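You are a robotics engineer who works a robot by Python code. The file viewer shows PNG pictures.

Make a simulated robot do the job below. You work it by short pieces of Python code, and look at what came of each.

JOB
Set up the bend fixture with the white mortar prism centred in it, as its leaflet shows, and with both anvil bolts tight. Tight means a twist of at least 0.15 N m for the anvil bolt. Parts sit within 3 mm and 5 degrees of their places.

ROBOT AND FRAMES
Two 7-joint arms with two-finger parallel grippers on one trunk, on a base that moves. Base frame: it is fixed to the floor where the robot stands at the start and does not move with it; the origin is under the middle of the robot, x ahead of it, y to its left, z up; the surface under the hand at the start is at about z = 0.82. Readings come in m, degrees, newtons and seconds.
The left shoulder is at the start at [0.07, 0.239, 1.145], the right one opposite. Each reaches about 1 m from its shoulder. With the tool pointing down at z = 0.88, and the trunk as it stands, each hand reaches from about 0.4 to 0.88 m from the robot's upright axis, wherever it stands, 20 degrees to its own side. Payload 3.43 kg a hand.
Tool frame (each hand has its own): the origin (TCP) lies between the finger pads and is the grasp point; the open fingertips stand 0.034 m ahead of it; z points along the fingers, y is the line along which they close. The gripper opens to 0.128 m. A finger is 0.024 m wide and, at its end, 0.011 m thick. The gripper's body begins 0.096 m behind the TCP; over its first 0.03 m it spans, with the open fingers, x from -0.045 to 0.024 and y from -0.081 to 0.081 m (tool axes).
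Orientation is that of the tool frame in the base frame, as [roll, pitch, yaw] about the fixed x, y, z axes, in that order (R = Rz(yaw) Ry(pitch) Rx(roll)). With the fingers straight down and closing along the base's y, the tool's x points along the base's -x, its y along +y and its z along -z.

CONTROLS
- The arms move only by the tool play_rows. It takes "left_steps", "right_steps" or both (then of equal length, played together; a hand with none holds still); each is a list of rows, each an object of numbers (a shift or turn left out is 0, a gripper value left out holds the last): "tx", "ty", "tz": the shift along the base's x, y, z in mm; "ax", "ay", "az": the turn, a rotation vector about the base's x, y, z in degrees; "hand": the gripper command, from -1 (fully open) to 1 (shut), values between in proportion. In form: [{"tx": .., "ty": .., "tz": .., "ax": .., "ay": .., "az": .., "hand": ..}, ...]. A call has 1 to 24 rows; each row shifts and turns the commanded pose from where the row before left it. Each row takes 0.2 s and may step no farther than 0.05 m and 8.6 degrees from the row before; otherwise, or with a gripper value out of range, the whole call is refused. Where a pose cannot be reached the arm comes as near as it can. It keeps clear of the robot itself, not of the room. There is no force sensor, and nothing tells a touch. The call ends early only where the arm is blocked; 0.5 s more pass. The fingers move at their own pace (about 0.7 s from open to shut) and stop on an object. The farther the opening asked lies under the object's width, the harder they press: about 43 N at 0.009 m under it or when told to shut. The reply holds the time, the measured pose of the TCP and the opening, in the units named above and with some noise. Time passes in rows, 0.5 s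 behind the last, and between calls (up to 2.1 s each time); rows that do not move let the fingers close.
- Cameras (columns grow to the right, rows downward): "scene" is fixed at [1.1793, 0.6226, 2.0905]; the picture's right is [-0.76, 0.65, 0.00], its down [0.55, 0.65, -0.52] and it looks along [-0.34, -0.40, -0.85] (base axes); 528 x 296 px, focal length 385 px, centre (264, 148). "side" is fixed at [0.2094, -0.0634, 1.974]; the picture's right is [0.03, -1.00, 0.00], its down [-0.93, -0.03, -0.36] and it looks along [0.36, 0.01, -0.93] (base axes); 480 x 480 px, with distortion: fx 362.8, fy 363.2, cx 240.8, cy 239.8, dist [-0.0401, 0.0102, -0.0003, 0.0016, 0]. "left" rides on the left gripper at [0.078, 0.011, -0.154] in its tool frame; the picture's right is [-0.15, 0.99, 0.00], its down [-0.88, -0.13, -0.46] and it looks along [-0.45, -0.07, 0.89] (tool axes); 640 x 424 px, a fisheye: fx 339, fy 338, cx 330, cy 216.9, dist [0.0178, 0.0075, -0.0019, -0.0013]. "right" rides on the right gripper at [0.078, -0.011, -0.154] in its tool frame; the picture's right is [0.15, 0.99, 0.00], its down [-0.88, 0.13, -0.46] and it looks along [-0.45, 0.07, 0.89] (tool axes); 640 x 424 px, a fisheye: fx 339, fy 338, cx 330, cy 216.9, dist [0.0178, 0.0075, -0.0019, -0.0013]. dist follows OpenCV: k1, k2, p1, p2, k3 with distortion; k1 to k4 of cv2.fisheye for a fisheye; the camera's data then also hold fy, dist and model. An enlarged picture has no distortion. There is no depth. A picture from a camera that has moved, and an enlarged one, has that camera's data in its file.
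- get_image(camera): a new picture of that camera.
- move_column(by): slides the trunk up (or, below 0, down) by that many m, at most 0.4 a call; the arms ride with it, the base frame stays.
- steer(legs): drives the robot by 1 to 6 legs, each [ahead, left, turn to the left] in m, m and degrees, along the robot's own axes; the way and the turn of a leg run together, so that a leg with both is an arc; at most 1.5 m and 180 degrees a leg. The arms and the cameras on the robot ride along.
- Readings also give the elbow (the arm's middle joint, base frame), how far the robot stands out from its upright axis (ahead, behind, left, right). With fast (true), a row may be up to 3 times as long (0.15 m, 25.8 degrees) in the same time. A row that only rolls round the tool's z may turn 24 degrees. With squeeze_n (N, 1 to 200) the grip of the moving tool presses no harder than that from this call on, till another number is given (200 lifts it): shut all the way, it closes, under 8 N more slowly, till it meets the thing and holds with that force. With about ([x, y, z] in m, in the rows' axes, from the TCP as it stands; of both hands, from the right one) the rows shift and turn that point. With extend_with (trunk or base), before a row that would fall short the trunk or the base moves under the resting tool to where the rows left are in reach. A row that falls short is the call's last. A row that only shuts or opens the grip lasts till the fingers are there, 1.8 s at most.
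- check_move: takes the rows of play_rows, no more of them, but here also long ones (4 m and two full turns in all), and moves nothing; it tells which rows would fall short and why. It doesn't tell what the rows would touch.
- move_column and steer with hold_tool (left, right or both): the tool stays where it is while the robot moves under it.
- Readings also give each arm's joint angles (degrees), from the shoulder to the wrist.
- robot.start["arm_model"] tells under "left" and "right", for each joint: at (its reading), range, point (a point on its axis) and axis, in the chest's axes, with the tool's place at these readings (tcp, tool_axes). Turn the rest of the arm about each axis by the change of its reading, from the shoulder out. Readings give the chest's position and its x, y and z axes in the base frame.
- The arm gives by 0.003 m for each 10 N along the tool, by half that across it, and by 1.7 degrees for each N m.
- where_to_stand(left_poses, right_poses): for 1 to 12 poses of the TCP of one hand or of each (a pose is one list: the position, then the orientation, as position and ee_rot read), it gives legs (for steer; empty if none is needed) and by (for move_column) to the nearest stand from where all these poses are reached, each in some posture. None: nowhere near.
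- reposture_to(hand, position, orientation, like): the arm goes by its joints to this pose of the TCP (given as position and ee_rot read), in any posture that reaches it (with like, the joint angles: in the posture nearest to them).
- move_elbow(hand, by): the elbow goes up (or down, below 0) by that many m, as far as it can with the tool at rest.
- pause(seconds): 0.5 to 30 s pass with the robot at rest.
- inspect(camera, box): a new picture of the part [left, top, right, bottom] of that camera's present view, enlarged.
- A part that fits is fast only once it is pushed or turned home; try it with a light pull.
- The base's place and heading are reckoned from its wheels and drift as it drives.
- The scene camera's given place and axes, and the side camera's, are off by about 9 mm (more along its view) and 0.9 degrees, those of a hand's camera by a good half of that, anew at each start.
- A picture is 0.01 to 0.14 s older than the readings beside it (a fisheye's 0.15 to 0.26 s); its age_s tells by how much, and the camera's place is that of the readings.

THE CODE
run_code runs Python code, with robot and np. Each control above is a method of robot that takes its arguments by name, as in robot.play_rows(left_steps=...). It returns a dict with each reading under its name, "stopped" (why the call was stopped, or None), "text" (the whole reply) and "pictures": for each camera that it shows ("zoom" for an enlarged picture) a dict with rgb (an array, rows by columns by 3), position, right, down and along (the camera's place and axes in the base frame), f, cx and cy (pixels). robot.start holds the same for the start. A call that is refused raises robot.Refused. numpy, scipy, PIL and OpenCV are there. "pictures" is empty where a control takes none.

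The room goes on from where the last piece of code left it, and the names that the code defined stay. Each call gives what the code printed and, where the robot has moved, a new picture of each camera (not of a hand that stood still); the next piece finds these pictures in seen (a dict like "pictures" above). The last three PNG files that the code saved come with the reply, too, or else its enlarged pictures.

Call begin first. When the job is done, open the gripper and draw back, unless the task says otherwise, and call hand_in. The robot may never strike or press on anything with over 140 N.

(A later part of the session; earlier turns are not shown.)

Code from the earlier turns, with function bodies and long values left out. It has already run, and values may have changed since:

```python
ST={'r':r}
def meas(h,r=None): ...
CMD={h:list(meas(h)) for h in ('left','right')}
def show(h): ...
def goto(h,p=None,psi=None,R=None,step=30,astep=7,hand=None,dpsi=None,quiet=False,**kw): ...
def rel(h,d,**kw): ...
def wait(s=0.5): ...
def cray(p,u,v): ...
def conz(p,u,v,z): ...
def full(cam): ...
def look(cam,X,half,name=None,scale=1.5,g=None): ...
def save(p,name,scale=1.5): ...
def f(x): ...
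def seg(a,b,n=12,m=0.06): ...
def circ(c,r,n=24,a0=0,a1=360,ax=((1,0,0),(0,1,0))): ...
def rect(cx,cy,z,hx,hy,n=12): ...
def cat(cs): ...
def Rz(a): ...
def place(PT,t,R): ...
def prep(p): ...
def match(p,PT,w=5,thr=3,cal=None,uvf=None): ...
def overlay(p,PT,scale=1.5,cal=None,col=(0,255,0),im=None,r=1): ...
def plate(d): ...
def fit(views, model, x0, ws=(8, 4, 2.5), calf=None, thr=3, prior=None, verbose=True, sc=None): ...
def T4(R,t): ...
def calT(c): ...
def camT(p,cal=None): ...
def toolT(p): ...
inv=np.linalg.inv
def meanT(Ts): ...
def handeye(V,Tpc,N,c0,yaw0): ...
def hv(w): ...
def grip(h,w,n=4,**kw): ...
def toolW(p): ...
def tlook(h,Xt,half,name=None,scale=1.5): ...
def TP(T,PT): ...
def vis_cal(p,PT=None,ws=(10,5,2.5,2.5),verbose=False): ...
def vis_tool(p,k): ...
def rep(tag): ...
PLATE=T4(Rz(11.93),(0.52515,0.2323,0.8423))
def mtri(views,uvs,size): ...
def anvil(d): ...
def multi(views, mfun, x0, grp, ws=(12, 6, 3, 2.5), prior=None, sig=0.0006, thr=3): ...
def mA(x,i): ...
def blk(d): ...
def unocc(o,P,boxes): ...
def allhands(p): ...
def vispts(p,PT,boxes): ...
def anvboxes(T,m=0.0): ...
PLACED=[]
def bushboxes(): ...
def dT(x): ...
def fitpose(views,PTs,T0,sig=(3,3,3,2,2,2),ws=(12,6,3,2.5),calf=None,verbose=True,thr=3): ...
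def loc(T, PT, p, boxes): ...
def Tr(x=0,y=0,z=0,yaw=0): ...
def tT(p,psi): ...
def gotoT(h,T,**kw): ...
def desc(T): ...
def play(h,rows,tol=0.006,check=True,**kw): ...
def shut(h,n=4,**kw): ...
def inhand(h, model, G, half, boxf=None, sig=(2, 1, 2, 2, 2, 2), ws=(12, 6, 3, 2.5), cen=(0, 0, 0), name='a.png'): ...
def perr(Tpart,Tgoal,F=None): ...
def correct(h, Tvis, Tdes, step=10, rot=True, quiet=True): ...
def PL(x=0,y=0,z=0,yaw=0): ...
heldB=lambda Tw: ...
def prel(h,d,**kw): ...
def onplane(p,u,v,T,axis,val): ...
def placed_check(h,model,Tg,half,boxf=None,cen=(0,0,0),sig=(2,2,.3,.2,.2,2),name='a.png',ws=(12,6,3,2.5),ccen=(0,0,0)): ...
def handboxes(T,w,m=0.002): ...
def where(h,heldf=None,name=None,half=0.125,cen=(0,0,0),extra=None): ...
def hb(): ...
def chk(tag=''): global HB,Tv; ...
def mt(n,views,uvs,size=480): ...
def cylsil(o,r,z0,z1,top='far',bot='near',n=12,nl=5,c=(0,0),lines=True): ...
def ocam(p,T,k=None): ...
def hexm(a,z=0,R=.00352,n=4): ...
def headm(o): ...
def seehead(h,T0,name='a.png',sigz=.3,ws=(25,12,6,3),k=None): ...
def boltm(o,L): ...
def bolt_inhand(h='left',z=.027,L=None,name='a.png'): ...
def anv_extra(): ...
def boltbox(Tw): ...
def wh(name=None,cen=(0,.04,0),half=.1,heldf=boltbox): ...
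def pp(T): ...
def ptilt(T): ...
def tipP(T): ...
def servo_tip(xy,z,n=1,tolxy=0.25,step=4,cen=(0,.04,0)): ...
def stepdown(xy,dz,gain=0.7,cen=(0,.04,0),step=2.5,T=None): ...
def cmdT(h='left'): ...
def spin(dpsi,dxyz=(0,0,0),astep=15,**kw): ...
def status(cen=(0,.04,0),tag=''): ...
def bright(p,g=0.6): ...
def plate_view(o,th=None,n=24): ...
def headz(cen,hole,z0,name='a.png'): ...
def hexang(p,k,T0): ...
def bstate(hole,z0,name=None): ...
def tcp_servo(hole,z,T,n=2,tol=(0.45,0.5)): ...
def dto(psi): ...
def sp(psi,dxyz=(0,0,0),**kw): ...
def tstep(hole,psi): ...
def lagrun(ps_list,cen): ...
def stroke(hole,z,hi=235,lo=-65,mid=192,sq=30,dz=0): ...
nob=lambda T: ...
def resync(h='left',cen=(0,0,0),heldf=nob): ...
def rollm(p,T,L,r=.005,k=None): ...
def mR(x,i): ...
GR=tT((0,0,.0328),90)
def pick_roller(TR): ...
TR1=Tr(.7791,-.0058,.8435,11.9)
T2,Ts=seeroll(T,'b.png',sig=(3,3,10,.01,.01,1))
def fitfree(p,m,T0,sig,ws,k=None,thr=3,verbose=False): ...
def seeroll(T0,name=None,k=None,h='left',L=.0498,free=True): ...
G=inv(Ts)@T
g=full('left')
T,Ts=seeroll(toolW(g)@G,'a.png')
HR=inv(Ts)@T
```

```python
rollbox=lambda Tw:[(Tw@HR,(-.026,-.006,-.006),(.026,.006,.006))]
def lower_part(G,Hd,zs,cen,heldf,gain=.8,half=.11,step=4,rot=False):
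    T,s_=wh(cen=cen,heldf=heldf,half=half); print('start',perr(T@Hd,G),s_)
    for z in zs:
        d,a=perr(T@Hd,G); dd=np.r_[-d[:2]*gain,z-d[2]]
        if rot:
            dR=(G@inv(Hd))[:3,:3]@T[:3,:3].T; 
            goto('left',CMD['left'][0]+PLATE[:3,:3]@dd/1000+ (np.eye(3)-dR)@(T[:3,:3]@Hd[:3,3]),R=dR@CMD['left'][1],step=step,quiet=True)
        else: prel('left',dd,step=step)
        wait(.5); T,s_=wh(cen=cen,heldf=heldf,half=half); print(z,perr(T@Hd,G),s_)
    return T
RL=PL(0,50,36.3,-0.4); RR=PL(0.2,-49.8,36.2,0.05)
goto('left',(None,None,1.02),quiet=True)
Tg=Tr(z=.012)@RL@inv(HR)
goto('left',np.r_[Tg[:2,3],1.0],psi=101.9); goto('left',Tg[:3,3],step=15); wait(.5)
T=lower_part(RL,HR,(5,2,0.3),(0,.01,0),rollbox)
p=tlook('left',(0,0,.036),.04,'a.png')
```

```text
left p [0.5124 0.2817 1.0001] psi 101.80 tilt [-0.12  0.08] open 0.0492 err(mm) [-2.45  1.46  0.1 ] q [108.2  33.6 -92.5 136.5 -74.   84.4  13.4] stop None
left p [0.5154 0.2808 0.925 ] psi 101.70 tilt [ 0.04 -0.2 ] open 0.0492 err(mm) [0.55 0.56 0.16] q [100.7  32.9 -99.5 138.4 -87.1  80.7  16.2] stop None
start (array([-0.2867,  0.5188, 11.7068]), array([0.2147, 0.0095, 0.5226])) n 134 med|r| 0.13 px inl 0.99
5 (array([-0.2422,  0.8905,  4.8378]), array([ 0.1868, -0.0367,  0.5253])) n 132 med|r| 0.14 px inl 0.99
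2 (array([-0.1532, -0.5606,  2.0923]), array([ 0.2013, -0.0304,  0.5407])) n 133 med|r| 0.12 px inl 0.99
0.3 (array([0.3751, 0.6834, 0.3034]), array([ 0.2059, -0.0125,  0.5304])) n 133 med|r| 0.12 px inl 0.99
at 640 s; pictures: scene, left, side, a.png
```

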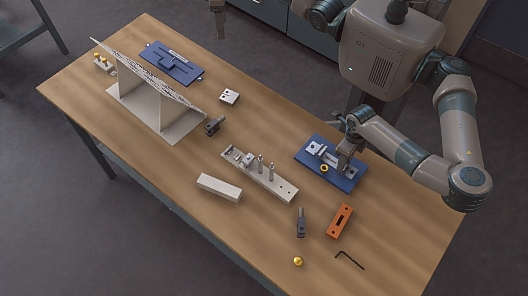

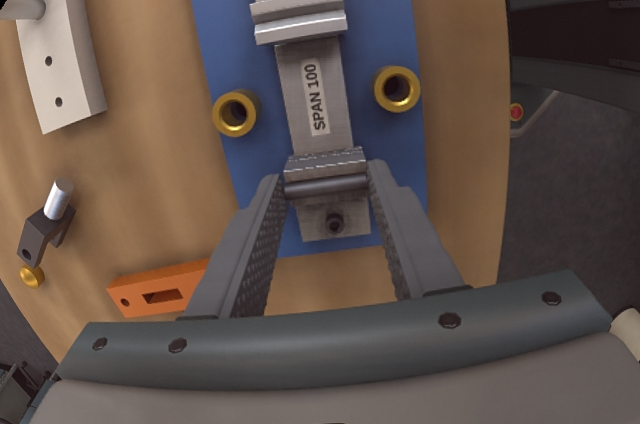

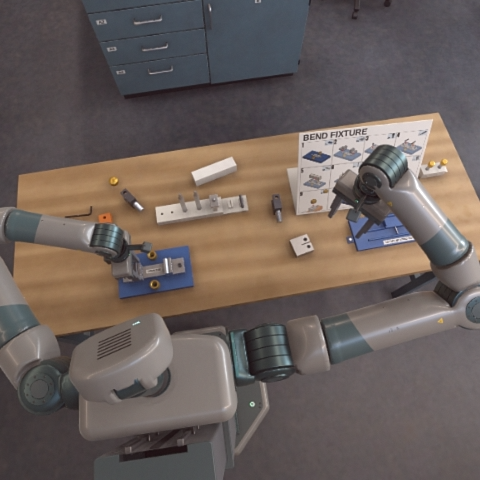

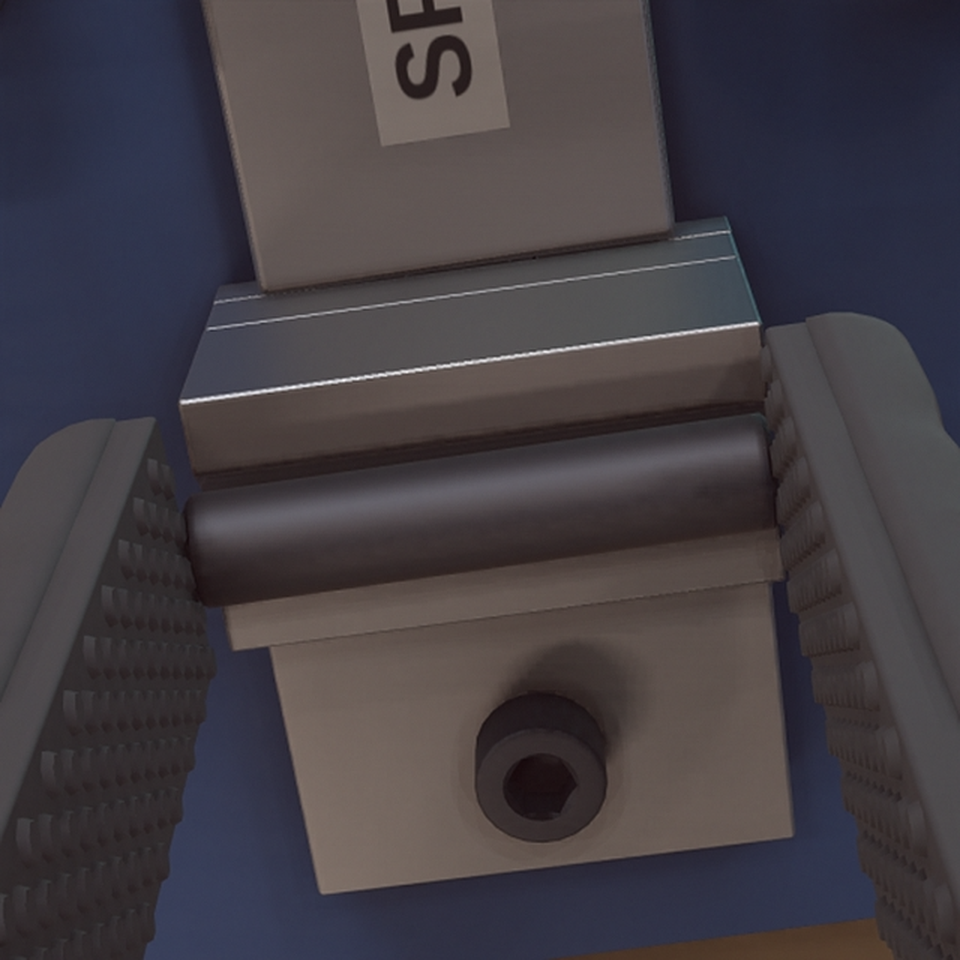

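```python
prel('left',(-.3,-.5,-1.0),step=1); wait(.5); T,s_=wh(cen=(0,.01,0),heldf=rollbox,half=.11); print(perr(T@HR,RL))
grip('left',0.064,n=5); rel('left',(0,0,30),step=8,quiet=True); wait(.5)
wh(cen=(0,.01,0),heldf=nob,half=.11); k=ST['vp'][1]
T,Ts=seeroll(RL,'a.png',k=k); print(perr(T,RL))
```

```text
(array([-0.109 ,  0.0777, -0.3931]), array([ 0.2062, -0.0526,  0.5102]))
   free-depth dz -1.07
(array([-0.3077,  0.0291,  0.    ]), array([ 0.    ,  0.    , -0.0745]))
at 644 s; pictures: scene, left, side, a.png
```

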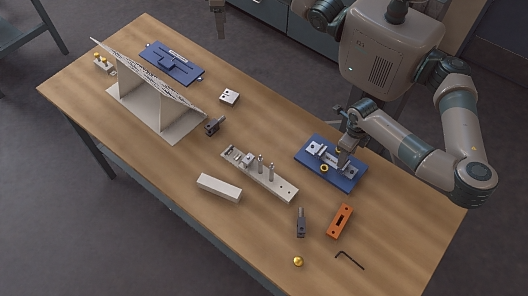

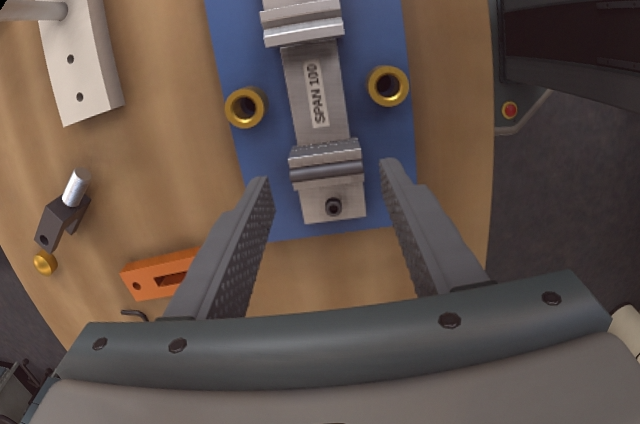

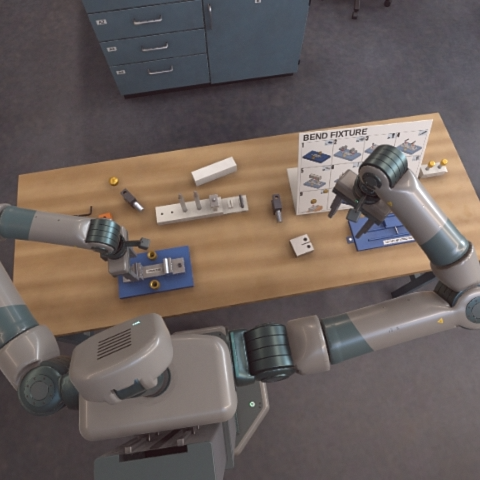

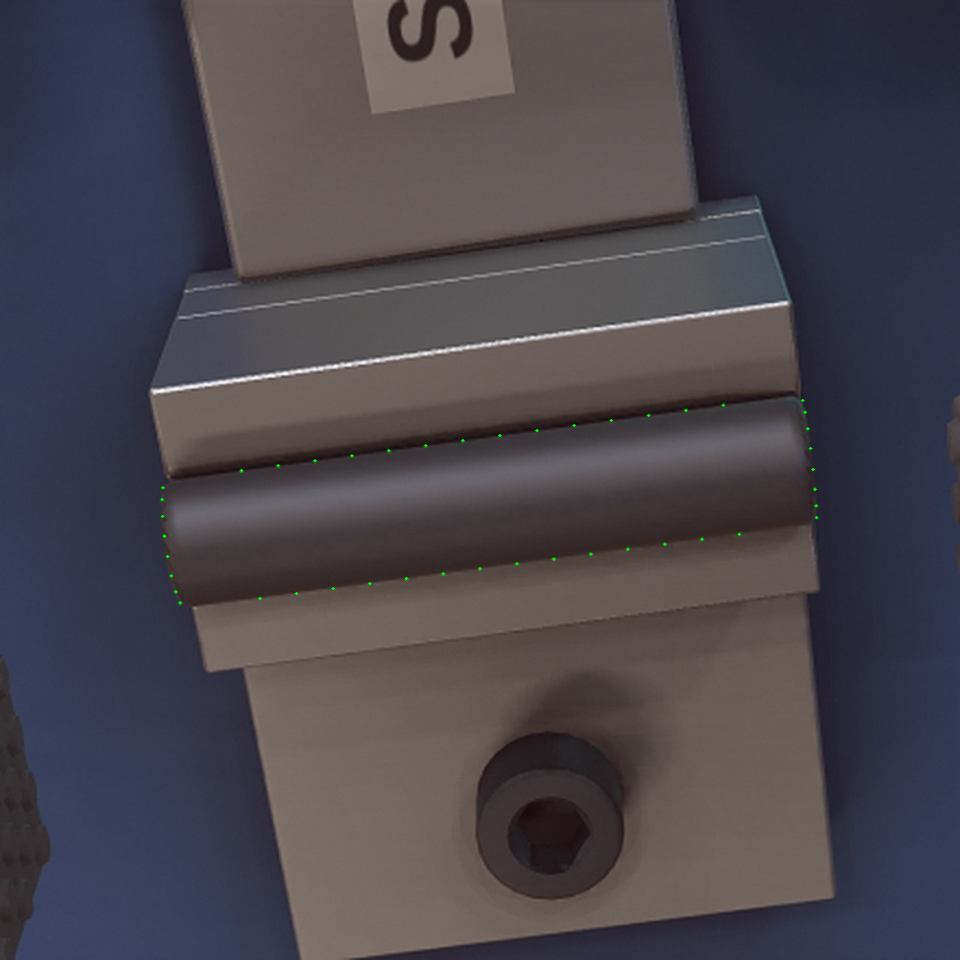

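```python
PLACED.append((RL,(-.026,-.006,-.006),(.026,.006,.006)))
TR2=Tr(.7874,-.0449,.8435,11.9)
goto('left',(None,None,1.02),quiet=True); goto('left',(.66,0.03,1.02),quiet=True); goto('left',(TR2[0,3],TR2[1,3],1.01),psi=101.9)
goto('left',(None,None,.893),step=15); wait(.5)
for dz in (.004,0):
    T,Ts=seeroll(TR2); print(desc(inv(T)@Ts)); d=(Tr(z=dz)@T@GR)[:3,3]-Ts[:3,3]
    goto('left',np.r_[CMD['left'][0][:2]+d[:2]*.9,.8435+.0338+dz],step=5,quiet=True); wait(.5)
T,Ts=seeroll(TR2,'b.png'); print(desc(inv(T)@Ts),'cmd z',CMD['left'][0][2]-.8435,'read',meas('left')[0][2]-.8435)
```

```text
left p [ 0.7886 -0.04    1.0104] psi 101.60 tilt [-0.16 -0.24] open 0.0642 err(mm) [1.2 4.9 0.4] q [102.6 -21.8 -94.1  46.1 -75.5  91.6 -20.6] stop None
left p [ 0.787  -0.044   0.8934] psi 101.60 tilt [-0.06 -0.22] open 0.0642 err(mm) [-0.4  0.9  0.4] q [ 93.3 -21.5 -99.7  49.1 -80.6  83.4 -18.5] stop None
   free-depth dz 0.46
p [ 1.02 -0.19 50.05] yaw -90.23 tilt [-0.02 -0.07]
   free-depth dz 0.83
p [-0.38  1.53 37.8 ] yaw -90.69 tilt [-0.01 -0.18]
   free-depth dz 0.55
p [-0.58 -0.59 32.91] yaw -90.42 tilt [ 0.03 -0.03] cmd z 0.03379999999999994 read 0.03379999999999994
at 655 s; pictures: scene, left, side, b.png
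```

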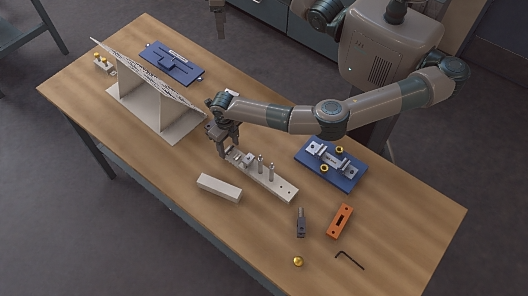

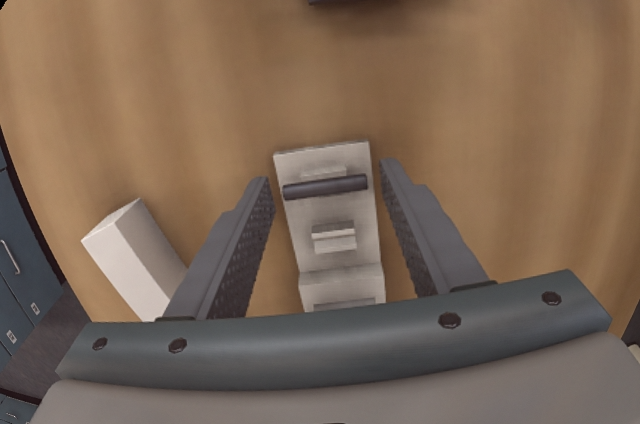

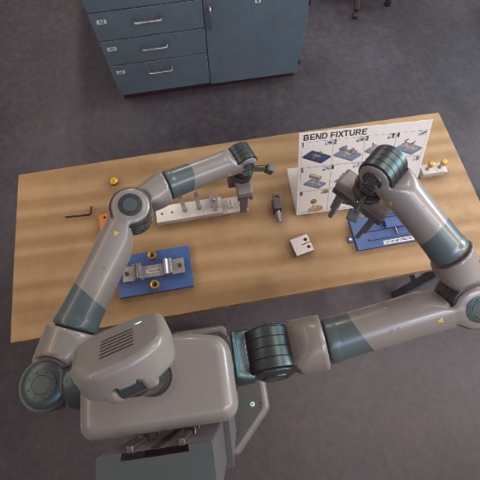

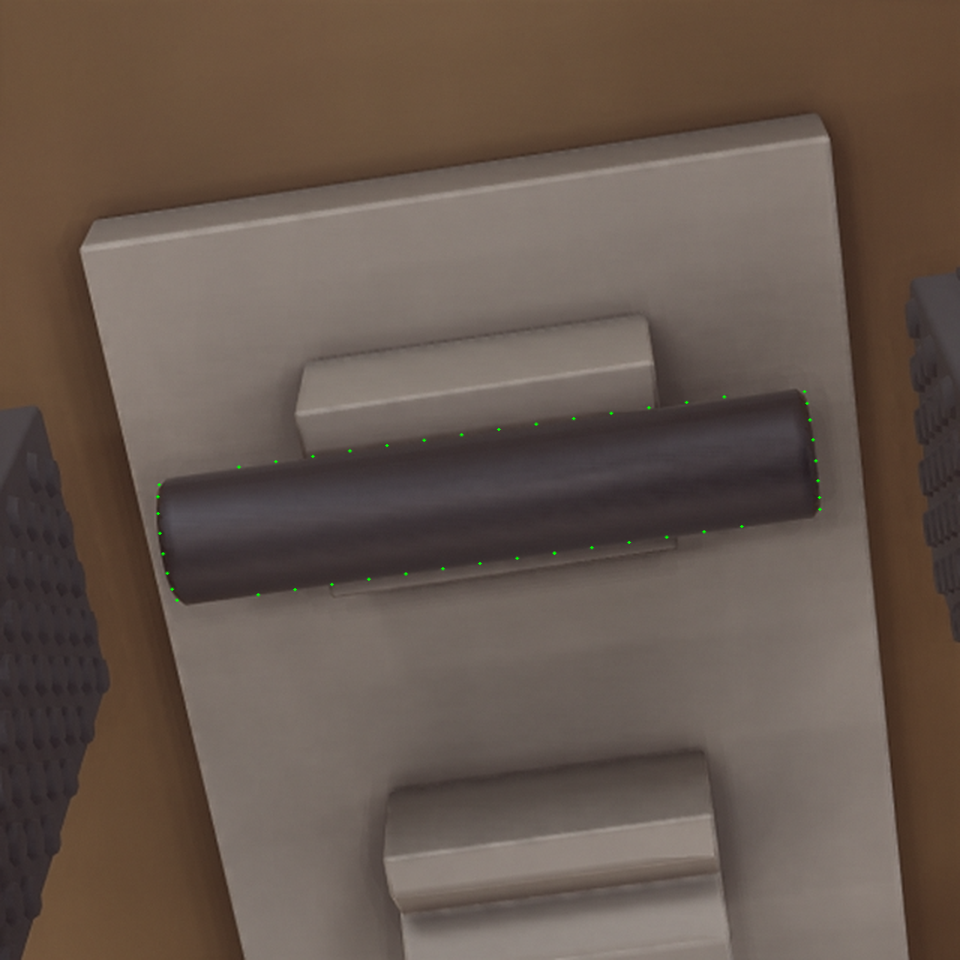

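```python
G=inv(Tr(z=.0004)@Ts)@T
shut('left',n=5,squeeze_n=15); show('left')
rel('left',(0,0,12),step=4,quiet=True); rel('left',(0,0,40),step=15,quiet=True); wait(.5)
g=full('left'); T,Ts=seeroll(toolW(g)@G,'b.png'); print('held: tool in roller',desc(inv(T)@Ts)); HR=inv(Ts)@T
goto('left',(None,None,1.02),quiet=True)
Tg=Tr(z=.012)@RR@inv(HR)
goto('left',np.r_[Tg[:2,3],1.0],psi=101.9); goto('left',Tg[:3,3],step=15); wait(.5)
T=lower_part(RR,HR,(5,2,0.5),(0,-.05,0),rollbox,gain=.6)
p=tlook('left',(0,0,.036),.04,'a.png')
```

```text
left p [ 0.7854 -0.0448  0.8784] psi 101.70 tilt [ 0.16 -0.27] open 0.049 err(mm) [-1.7  1.4  1.1] q [  92.   -21.5 -100.5   49.4  -81.3   82.2  -18.2] stop None
   free-depth dz -1.11
held: tool in roller p [-0.23 -1.11 33.31] yaw -90.30 tilt [ 0.03 -0.03]
left p [0.5351 0.1841 0.9996] psi 101.70 tilt [ 0.26 -0.25] open 0.049 err(mm) [-0.54  1.61 -0.4 ] q [108.5  18.5 -93.1 128.2 -74.8  81.2  19.8] stop None
left p [0.5348 0.1842 0.9235] psi 101.60 tilt [-0.1  -0.02] open 0.049 err(mm) [-0.84  1.71 -0.31] q [101.9  17.3 -99.7 129.6 -85.1  78.   22.5] stop None
start (array([-0.5205,  2.2144, 11.6623]), array([-0.0309,  0.1151, -0.0181])) n 43 med|r| 0.05 px inl 1.00
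5 (array([0.1895, 0.4159, 4.6372]), array([-0.0936,  0.1582,  0.0244])) n 46 med|r| 0.10 px inl 0.93
2 (array([-0.5447,  0.2988,  2.1182]), array([-0.0398,  0.0943,  0.0019])) n 45 med|r| 0.10 px inl 0.98
0.5 (array([-0.0027,  0.2182,  0.5549]), array([-0.0993,  0.1177,  0.0227])) n 47 med|r| 0.07 px inl 0.94
at 670 s; pictures: scene, left, side, b.png, a.png
```

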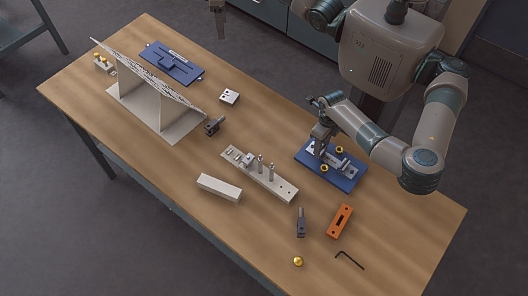

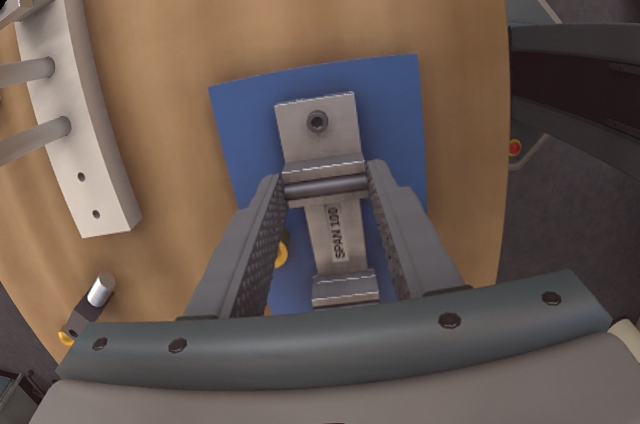

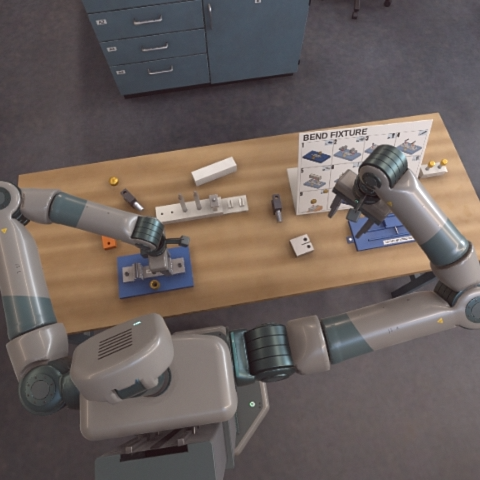

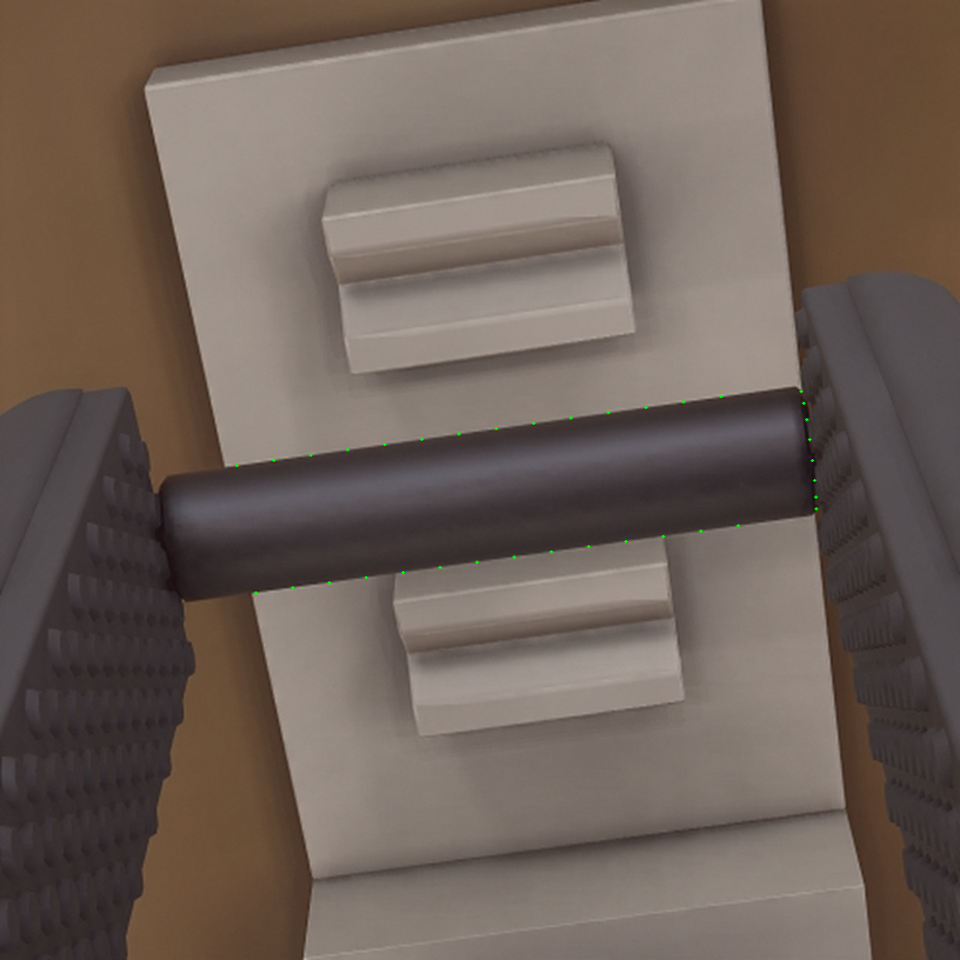

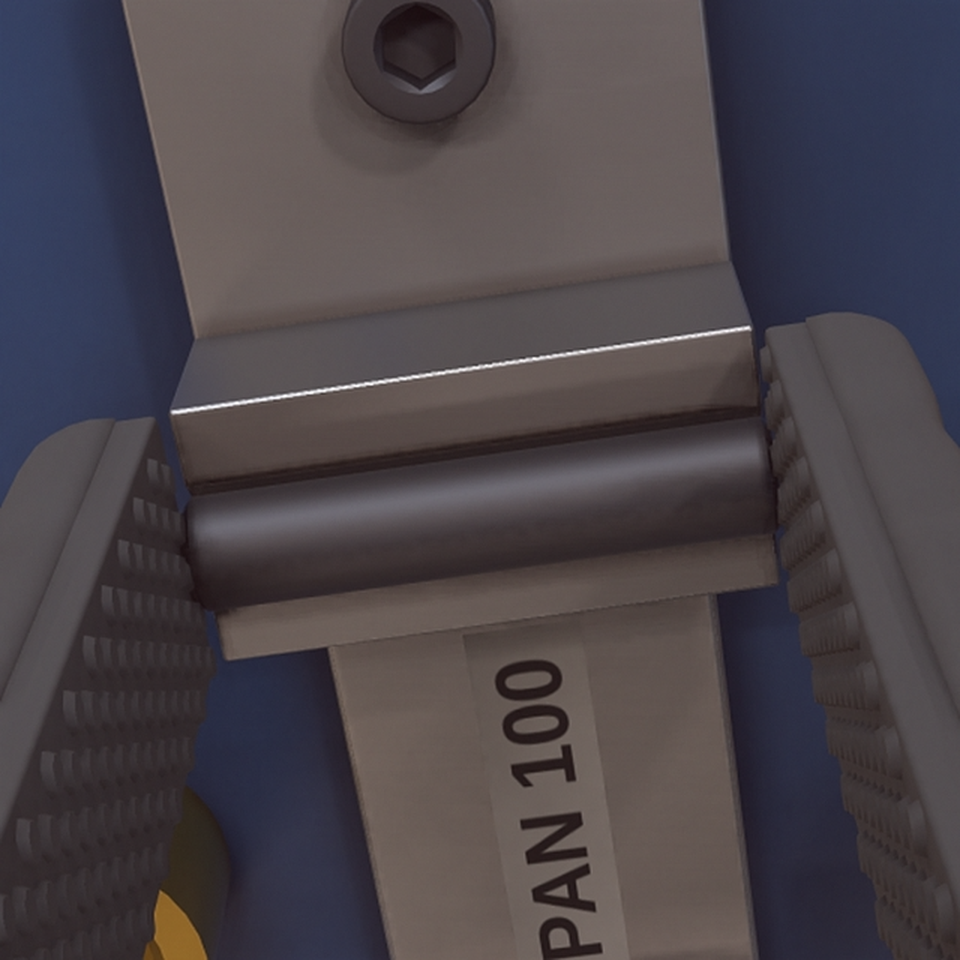

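```python
prel('left',(0,-.1,-1.0),step=1); wait(.5); T,s_=wh(cen=(0,-.05,0),heldf=rollbox,half=.11); print(perr(T@HR,RR))
grip('left',0.064,n=5); rel('left',(0,0,30),step=8,quiet=True); wait(.5)
wh(cen=(0,-.03,0),heldf=nob,half=.11); k=ST['vp'][1]
T,Ts=seeroll(RR,'a.png',k=k); print(perr(T,RR))
PLACED.append((RR,(-.026,-.006,-.006),(.026,.006,.006)))
goto('left',(None,None,1.03),quiet=True)
goto('left',(0.78,0.12,1.04),psi=30); wait(.5)
PR0=np.array([.90,.057,.86])
VP=[look('left',PR0,.11)]
goto('left',(0.56,0.56,1.06),psi=30)
save(VP[0],'b.png')
```

```text
(array([ 0.2766,  0.1674, -0.3173]), array([-0.1347,  0.0462, -0.023 ]))
   free-depth dz -0.16
(array([0.0632, 0.0731, 0.    ]), array([ 0.    ,  0.    , -0.0286]))
left p [0.7771 0.1223 1.0398] psi 29.90 tilt [-0.38 -0.34] open 0.0644 err(mm) [-2.9  2.3 -0.2] q [101.7   2.1 -87.3  73.6 -79.2  96.  -87.7] stop None
left p [0.5596 0.5618 1.0596] psi 30.00 tilt [-0.12 -0.19] open 0.0644 err(mm) [-0.4  1.8 -0.4] q [ 104.8   66.5  -83.5  116.7  -75.2  105.  -107.5] stop None
at 683 s; pictures: scene, left, side, a.png, b.png
```

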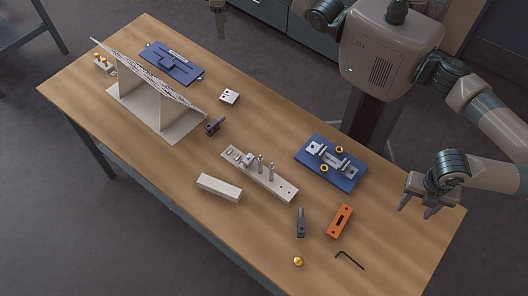

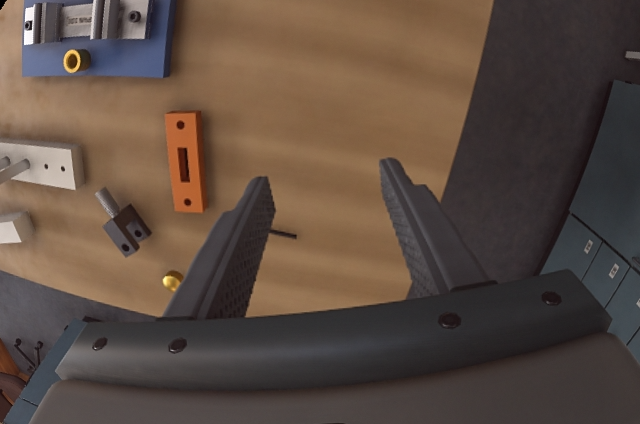

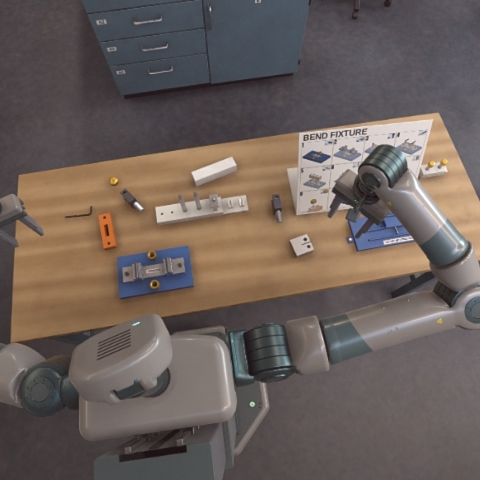

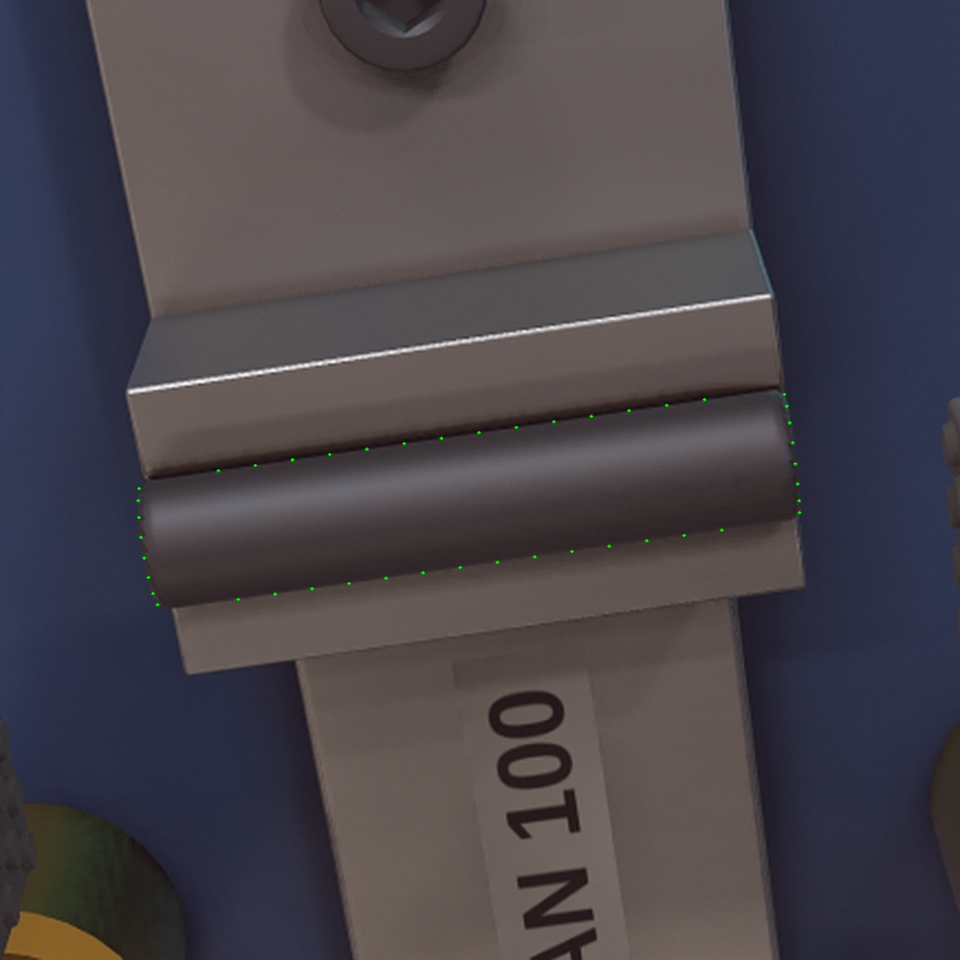

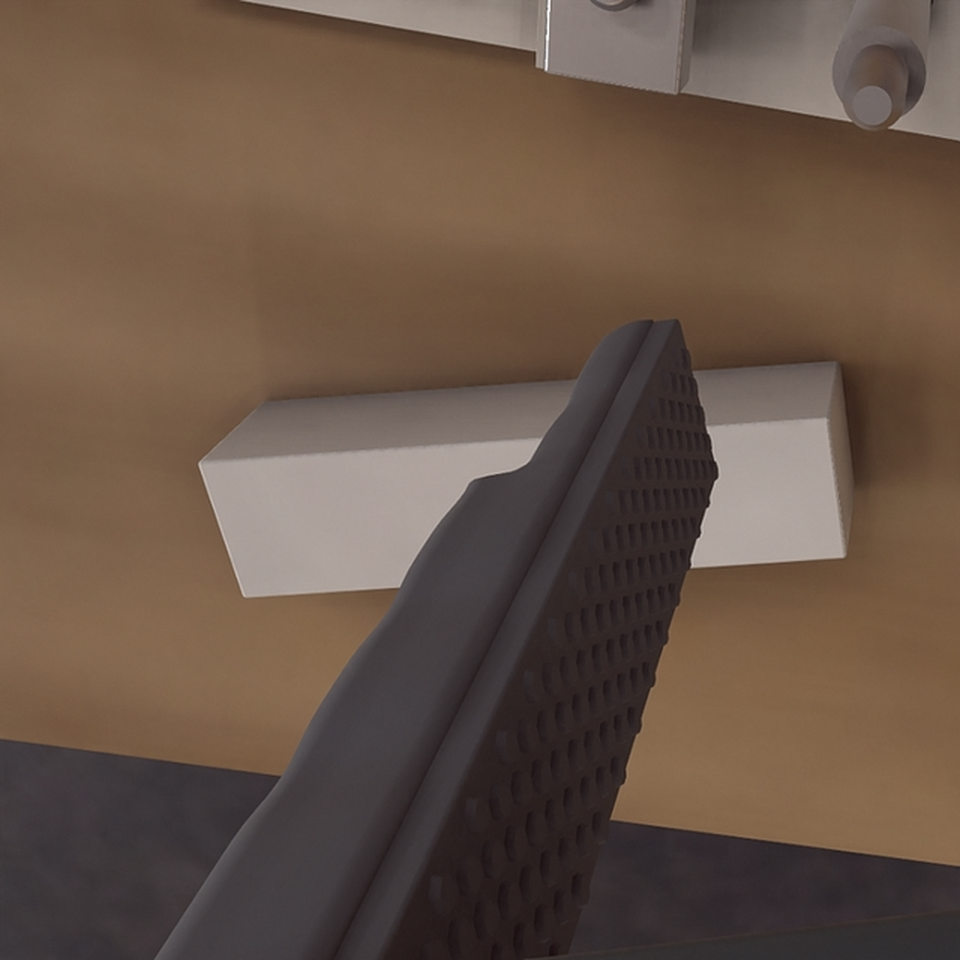

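```python
pc=np.array([conz(VP[0],u/1.5,v/1.5,.8606) for u,v in[(199,462),(827,417),(845,557),(245,597)]]); print(pc,[np.linalg.norm(pc[i]-pc[i-1]) for i in range(4)])
dd=pc[1]+pc[2]-pc[0]-pc[3]; pyaw=np.degrees(np.arctan2(dd[1],dd[0]))-90; print(pc.mean(0),pyaw)
TPR=Tr(*pc.mean(0),pyaw)   # origin: top centre; long axis = local y
CMD['right']=list(meas('right'))
goto('right',(0.66,-0.10,1.10),psi=-60)
r_=robot.move_elbow(hand='right',by=-0.12); ST['r']=r_; show('right'); print(r_['right_elbow'])
```

```text
[[ 0.9252 -0.022   0.8606]
 [ 0.8549  0.1206  0.8606]
 [ 0.8906  0.1383  0.8606]
 [ 0.9607 -0.0046  0.8606]] [np.float64(0.0395594410541566), np.float64(0.1589727645778206), np.float64(0.03989042361554332), np.float64(0.15915334050386248)]
[0.9079 0.0581 0.8606] 26.194110846966083
right p [ 0.66   -0.1021  1.0995] psi -59.80 tilt [-0.04 -0.14] open 0.0752 err(mm) [-0.  -2.1 -0.5] q [ 139.    52.7 -120.9  120.6  -61.1   85.5  -51.3] stop None
right p [ 0.6618 -0.1026  1.0985] psi -59.90 tilt [-0.05  0.09] open 0.0752 err(mm) [ 1.8 -2.6 -1.5] q [106.1  56.  -77.2 120.6 -68.4 107.1 -41.2] stop None
[0.5661, -0.4107, 1.2277]
at 687 s; pictures: scene, right, side
```

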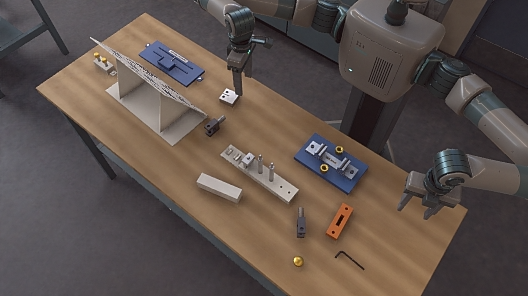

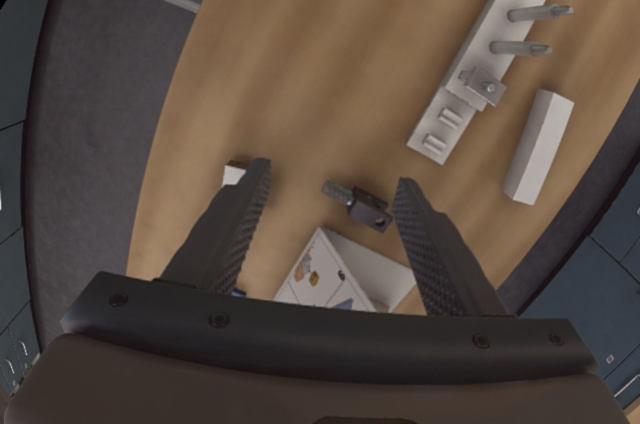

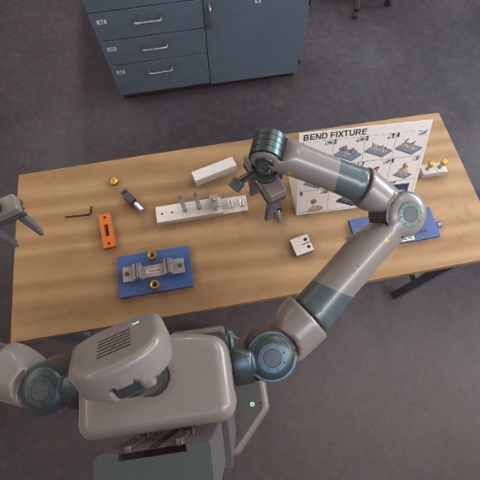

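```python
def prism_m(p,T,k=None):
    o=ocam(p,T,k); cs=rect(0,0,0,.0199,.0799,16)
    cs=[c_ for c_ in cs]
    return cat(cs)
PRM=cat(rect(0,0,0,.0199,.0799,18))
GP=tT((0,0,.006),-90)
goto('right',(0.88,0.04,1.06),psi=-63.8,hand=hv(.07))
gotoT('right',Tr(z=.10)@TPR@GP,step=20); wait(.5)
p=look('right',TPR[:3,3],.10); VP.append(p)
m=loc(TPR,PRM,p,allhands(p)); T=fitfree(p,m,TPR,(3,3,2,0,0,2),(12,6,3,2.5),verbose=True); print(desc(T),'|',desc(inv(T)@toolW(p)))
overlay(p,TP(T,m),1.5).save('a.png'); Ts=toolW(p)
```

```text
right p [0.8798 0.0408 1.0609] psi -63.70 tilt [ 0.09 -0.18] open 0.0699 err(mm) [-0.2  0.8  0.9] q [103.5  27.1 -89.7  72.7 -80.6  99.5 -59.9] stop None
right p [0.9082 0.0587 0.9664] psi -63.90 tilt [-0.09 -0.27] open 0.0699 err(mm) [ 0.32  0.64 -0.2 ] q [ 96.   24.  -91.8  67.6 -85.3  92.7 -62.6] stop None
n 76 med|r| 0.06 px inl 1.00
p [905.87  58.63 860.88] yaw 26.01 tilt [0. 0.] | p [  1.79  -1.7  104.7 ] yaw 90.20 tilt [-0.19 -0.11]
at 692 s; pictures: scene, right, side, a.png
```

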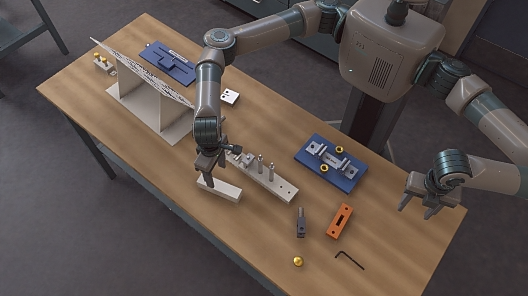

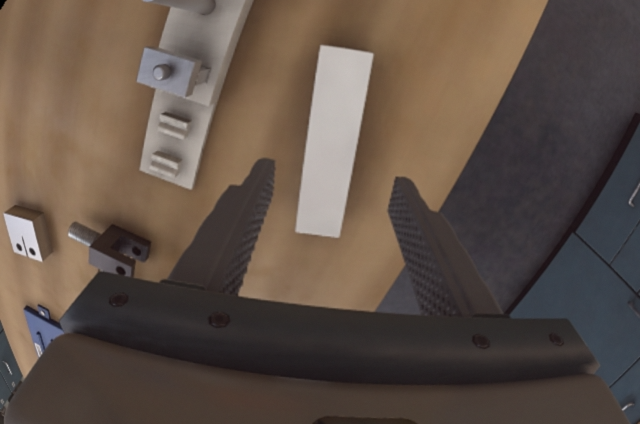

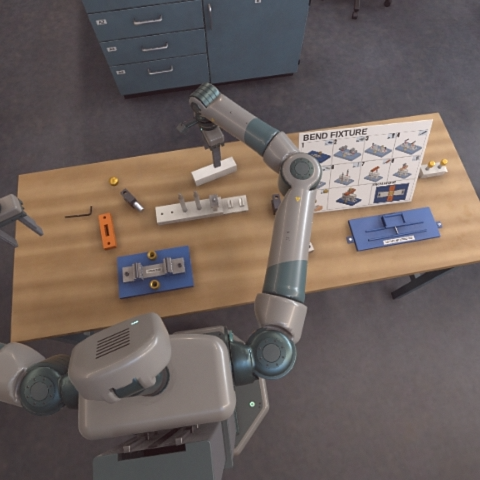

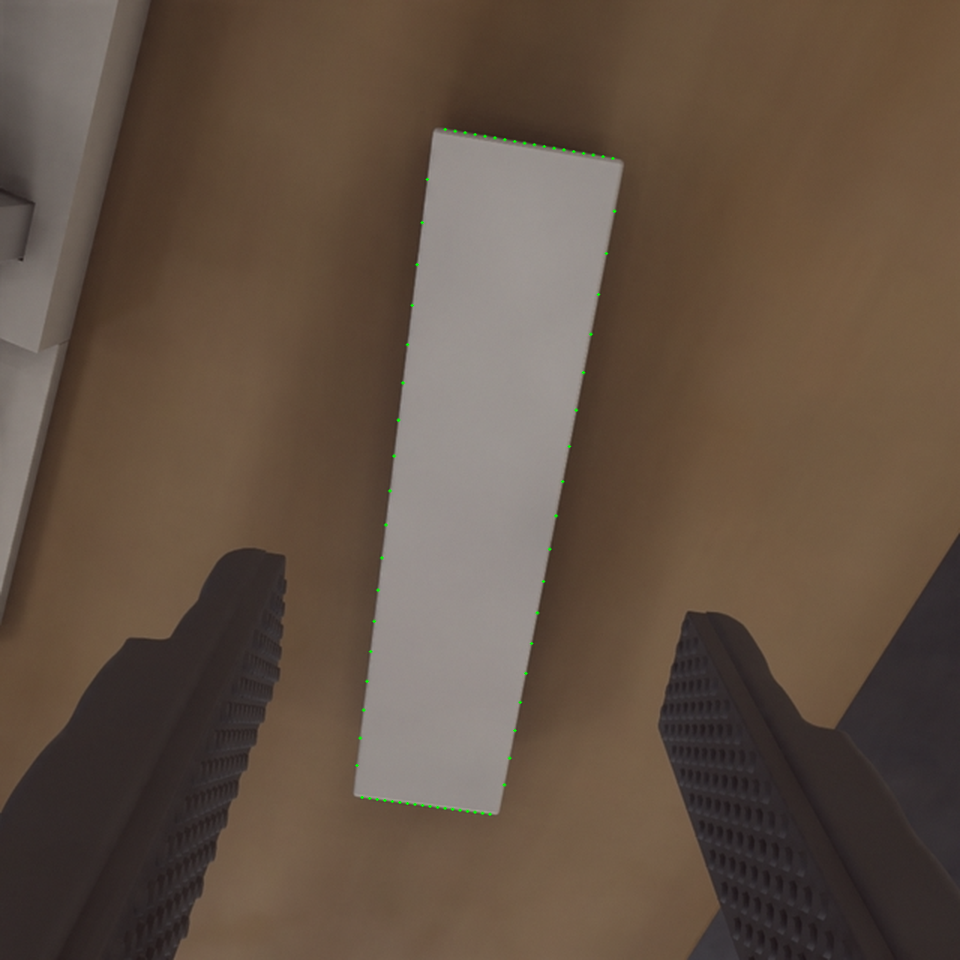

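```python
TPR=T.copy()
correct('right',Ts,Tr(z=.04)@TPR@GP,step=15); wait(.3); rel('right',(0,0,-40),step=10)
shut('right',n=5,squeeze_n=35); show('right')
rel('right',(0,0,10),step=4,quiet=True); rel('right',(0,0,50),step=15); wait(.5)
def prism_inhand(G,name='a.png'):
    p=tlook('right',(0.02,0,.006),.08); Tw=toolW(p); T0=Tw@G
    m=loc(T0,PRM,p,allhands(p)); T=fitfree(p,m,T0,(2,3,2,1,0,1),(12,6,3,2.5),verbose=True)
    if name: overlay(p,TP(T,m),1.5).save(name)
    G2=inv(Tw)@T; print('tool in prism',desc(inv(G2))); return G2
HP=prism_inhand(inv(GP))
```

```text
Traceback (most recent call last):
  File "code83", line 2, in <module>
    correct('right',Ts,Tr(z=.04)@TPR@GP,step=15); wait(.3); rel('right',(0,0,-40),step=10)
                                                  ~~~~^^^^
  File "code10", line 40, in wait
    ST['r']=robot.pause(seconds=s); return ST['r']
            ~~~~~~~~~~~^^^^^^^^^^^
Refused: 0.3 is not a number from 0.5 to 30
at 693 s; pictures: scene, right, side
```

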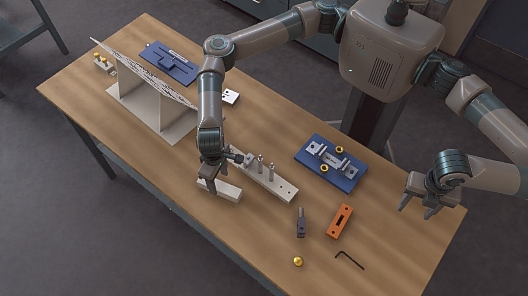

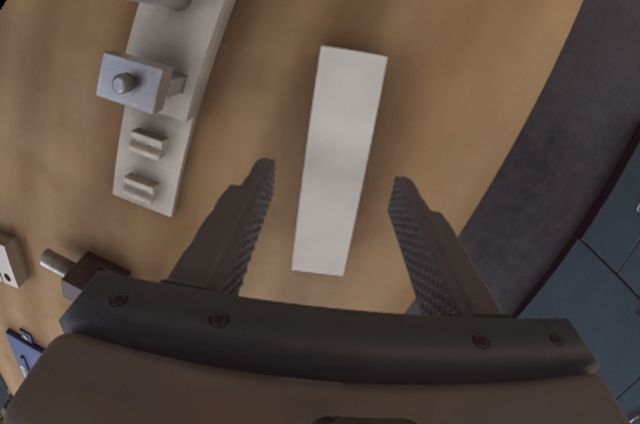

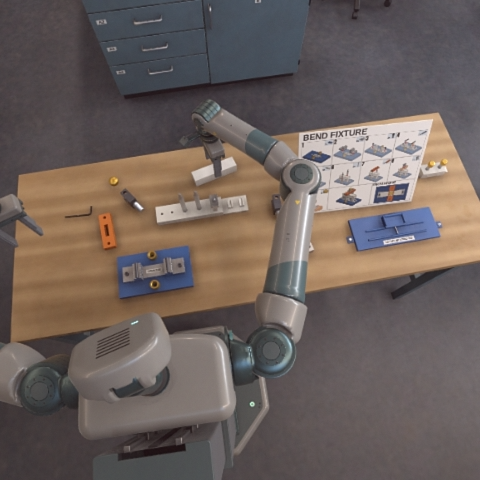

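```python
rel('right',(0,0,-40),step=10)
shut('right',n=5,squeeze_n=35); show('right')
rel('right',(0,0,10),step=4,quiet=True); rel('right',(0,0,50),step=15); wait(.5)
def prism_inhand(G,name='a.png'):
    p=tlook('right',(0.02,0,.006),.08); Tw=toolW(p); T0=Tw@G
    m=loc(T0,PRM,p,allhands(p)); T=fitfree(p,m,T0,(2,3,2,1,0,1),(12,6,3,2.5),verbose=True)
    if name: overlay(p,TP(T,m),1.5).save(name)
    G2=inv(Tw)@T; print('tool in prism',desc(inv(G2))); return G2
HP=prism_inhand(inv(GP))
```

```text
right p [0.904  0.0583 0.868 ] psi -63.90 tilt [0.27 0.13] open 0.0699 err(mm) [-1.52 -0.51  0.1 ] q [ 88.6  24.7 -93.7  69.5 -89.9  85.2 -61.3] stop None
right p [0.9041 0.0581 0.8681] psi -63.90 tilt [ 0.22 -0.  ] open 0.0395 err(mm) [-1.42 -0.71  0.2 ] q [ 88.7  24.6 -93.7  69.3 -89.9  85.3 -61.3] stop None
right p [0.9068 0.0574 0.9288] psi -63.80 tilt [ 0.22 -0.  ] open 0.0395 err(mm) [ 1.28 -1.41  0.9 ] q [ 94.   24.9 -94.2  69.8 -86.   88.4 -61.4] stop None
n 45 med|r| 0.09 px inl 1.00
tool in prism p [0.15 0.57 7.58] yaw 90.04 tilt [ 0.   -0.27]
at 700 s; pictures: scene, right, side, a.png
```

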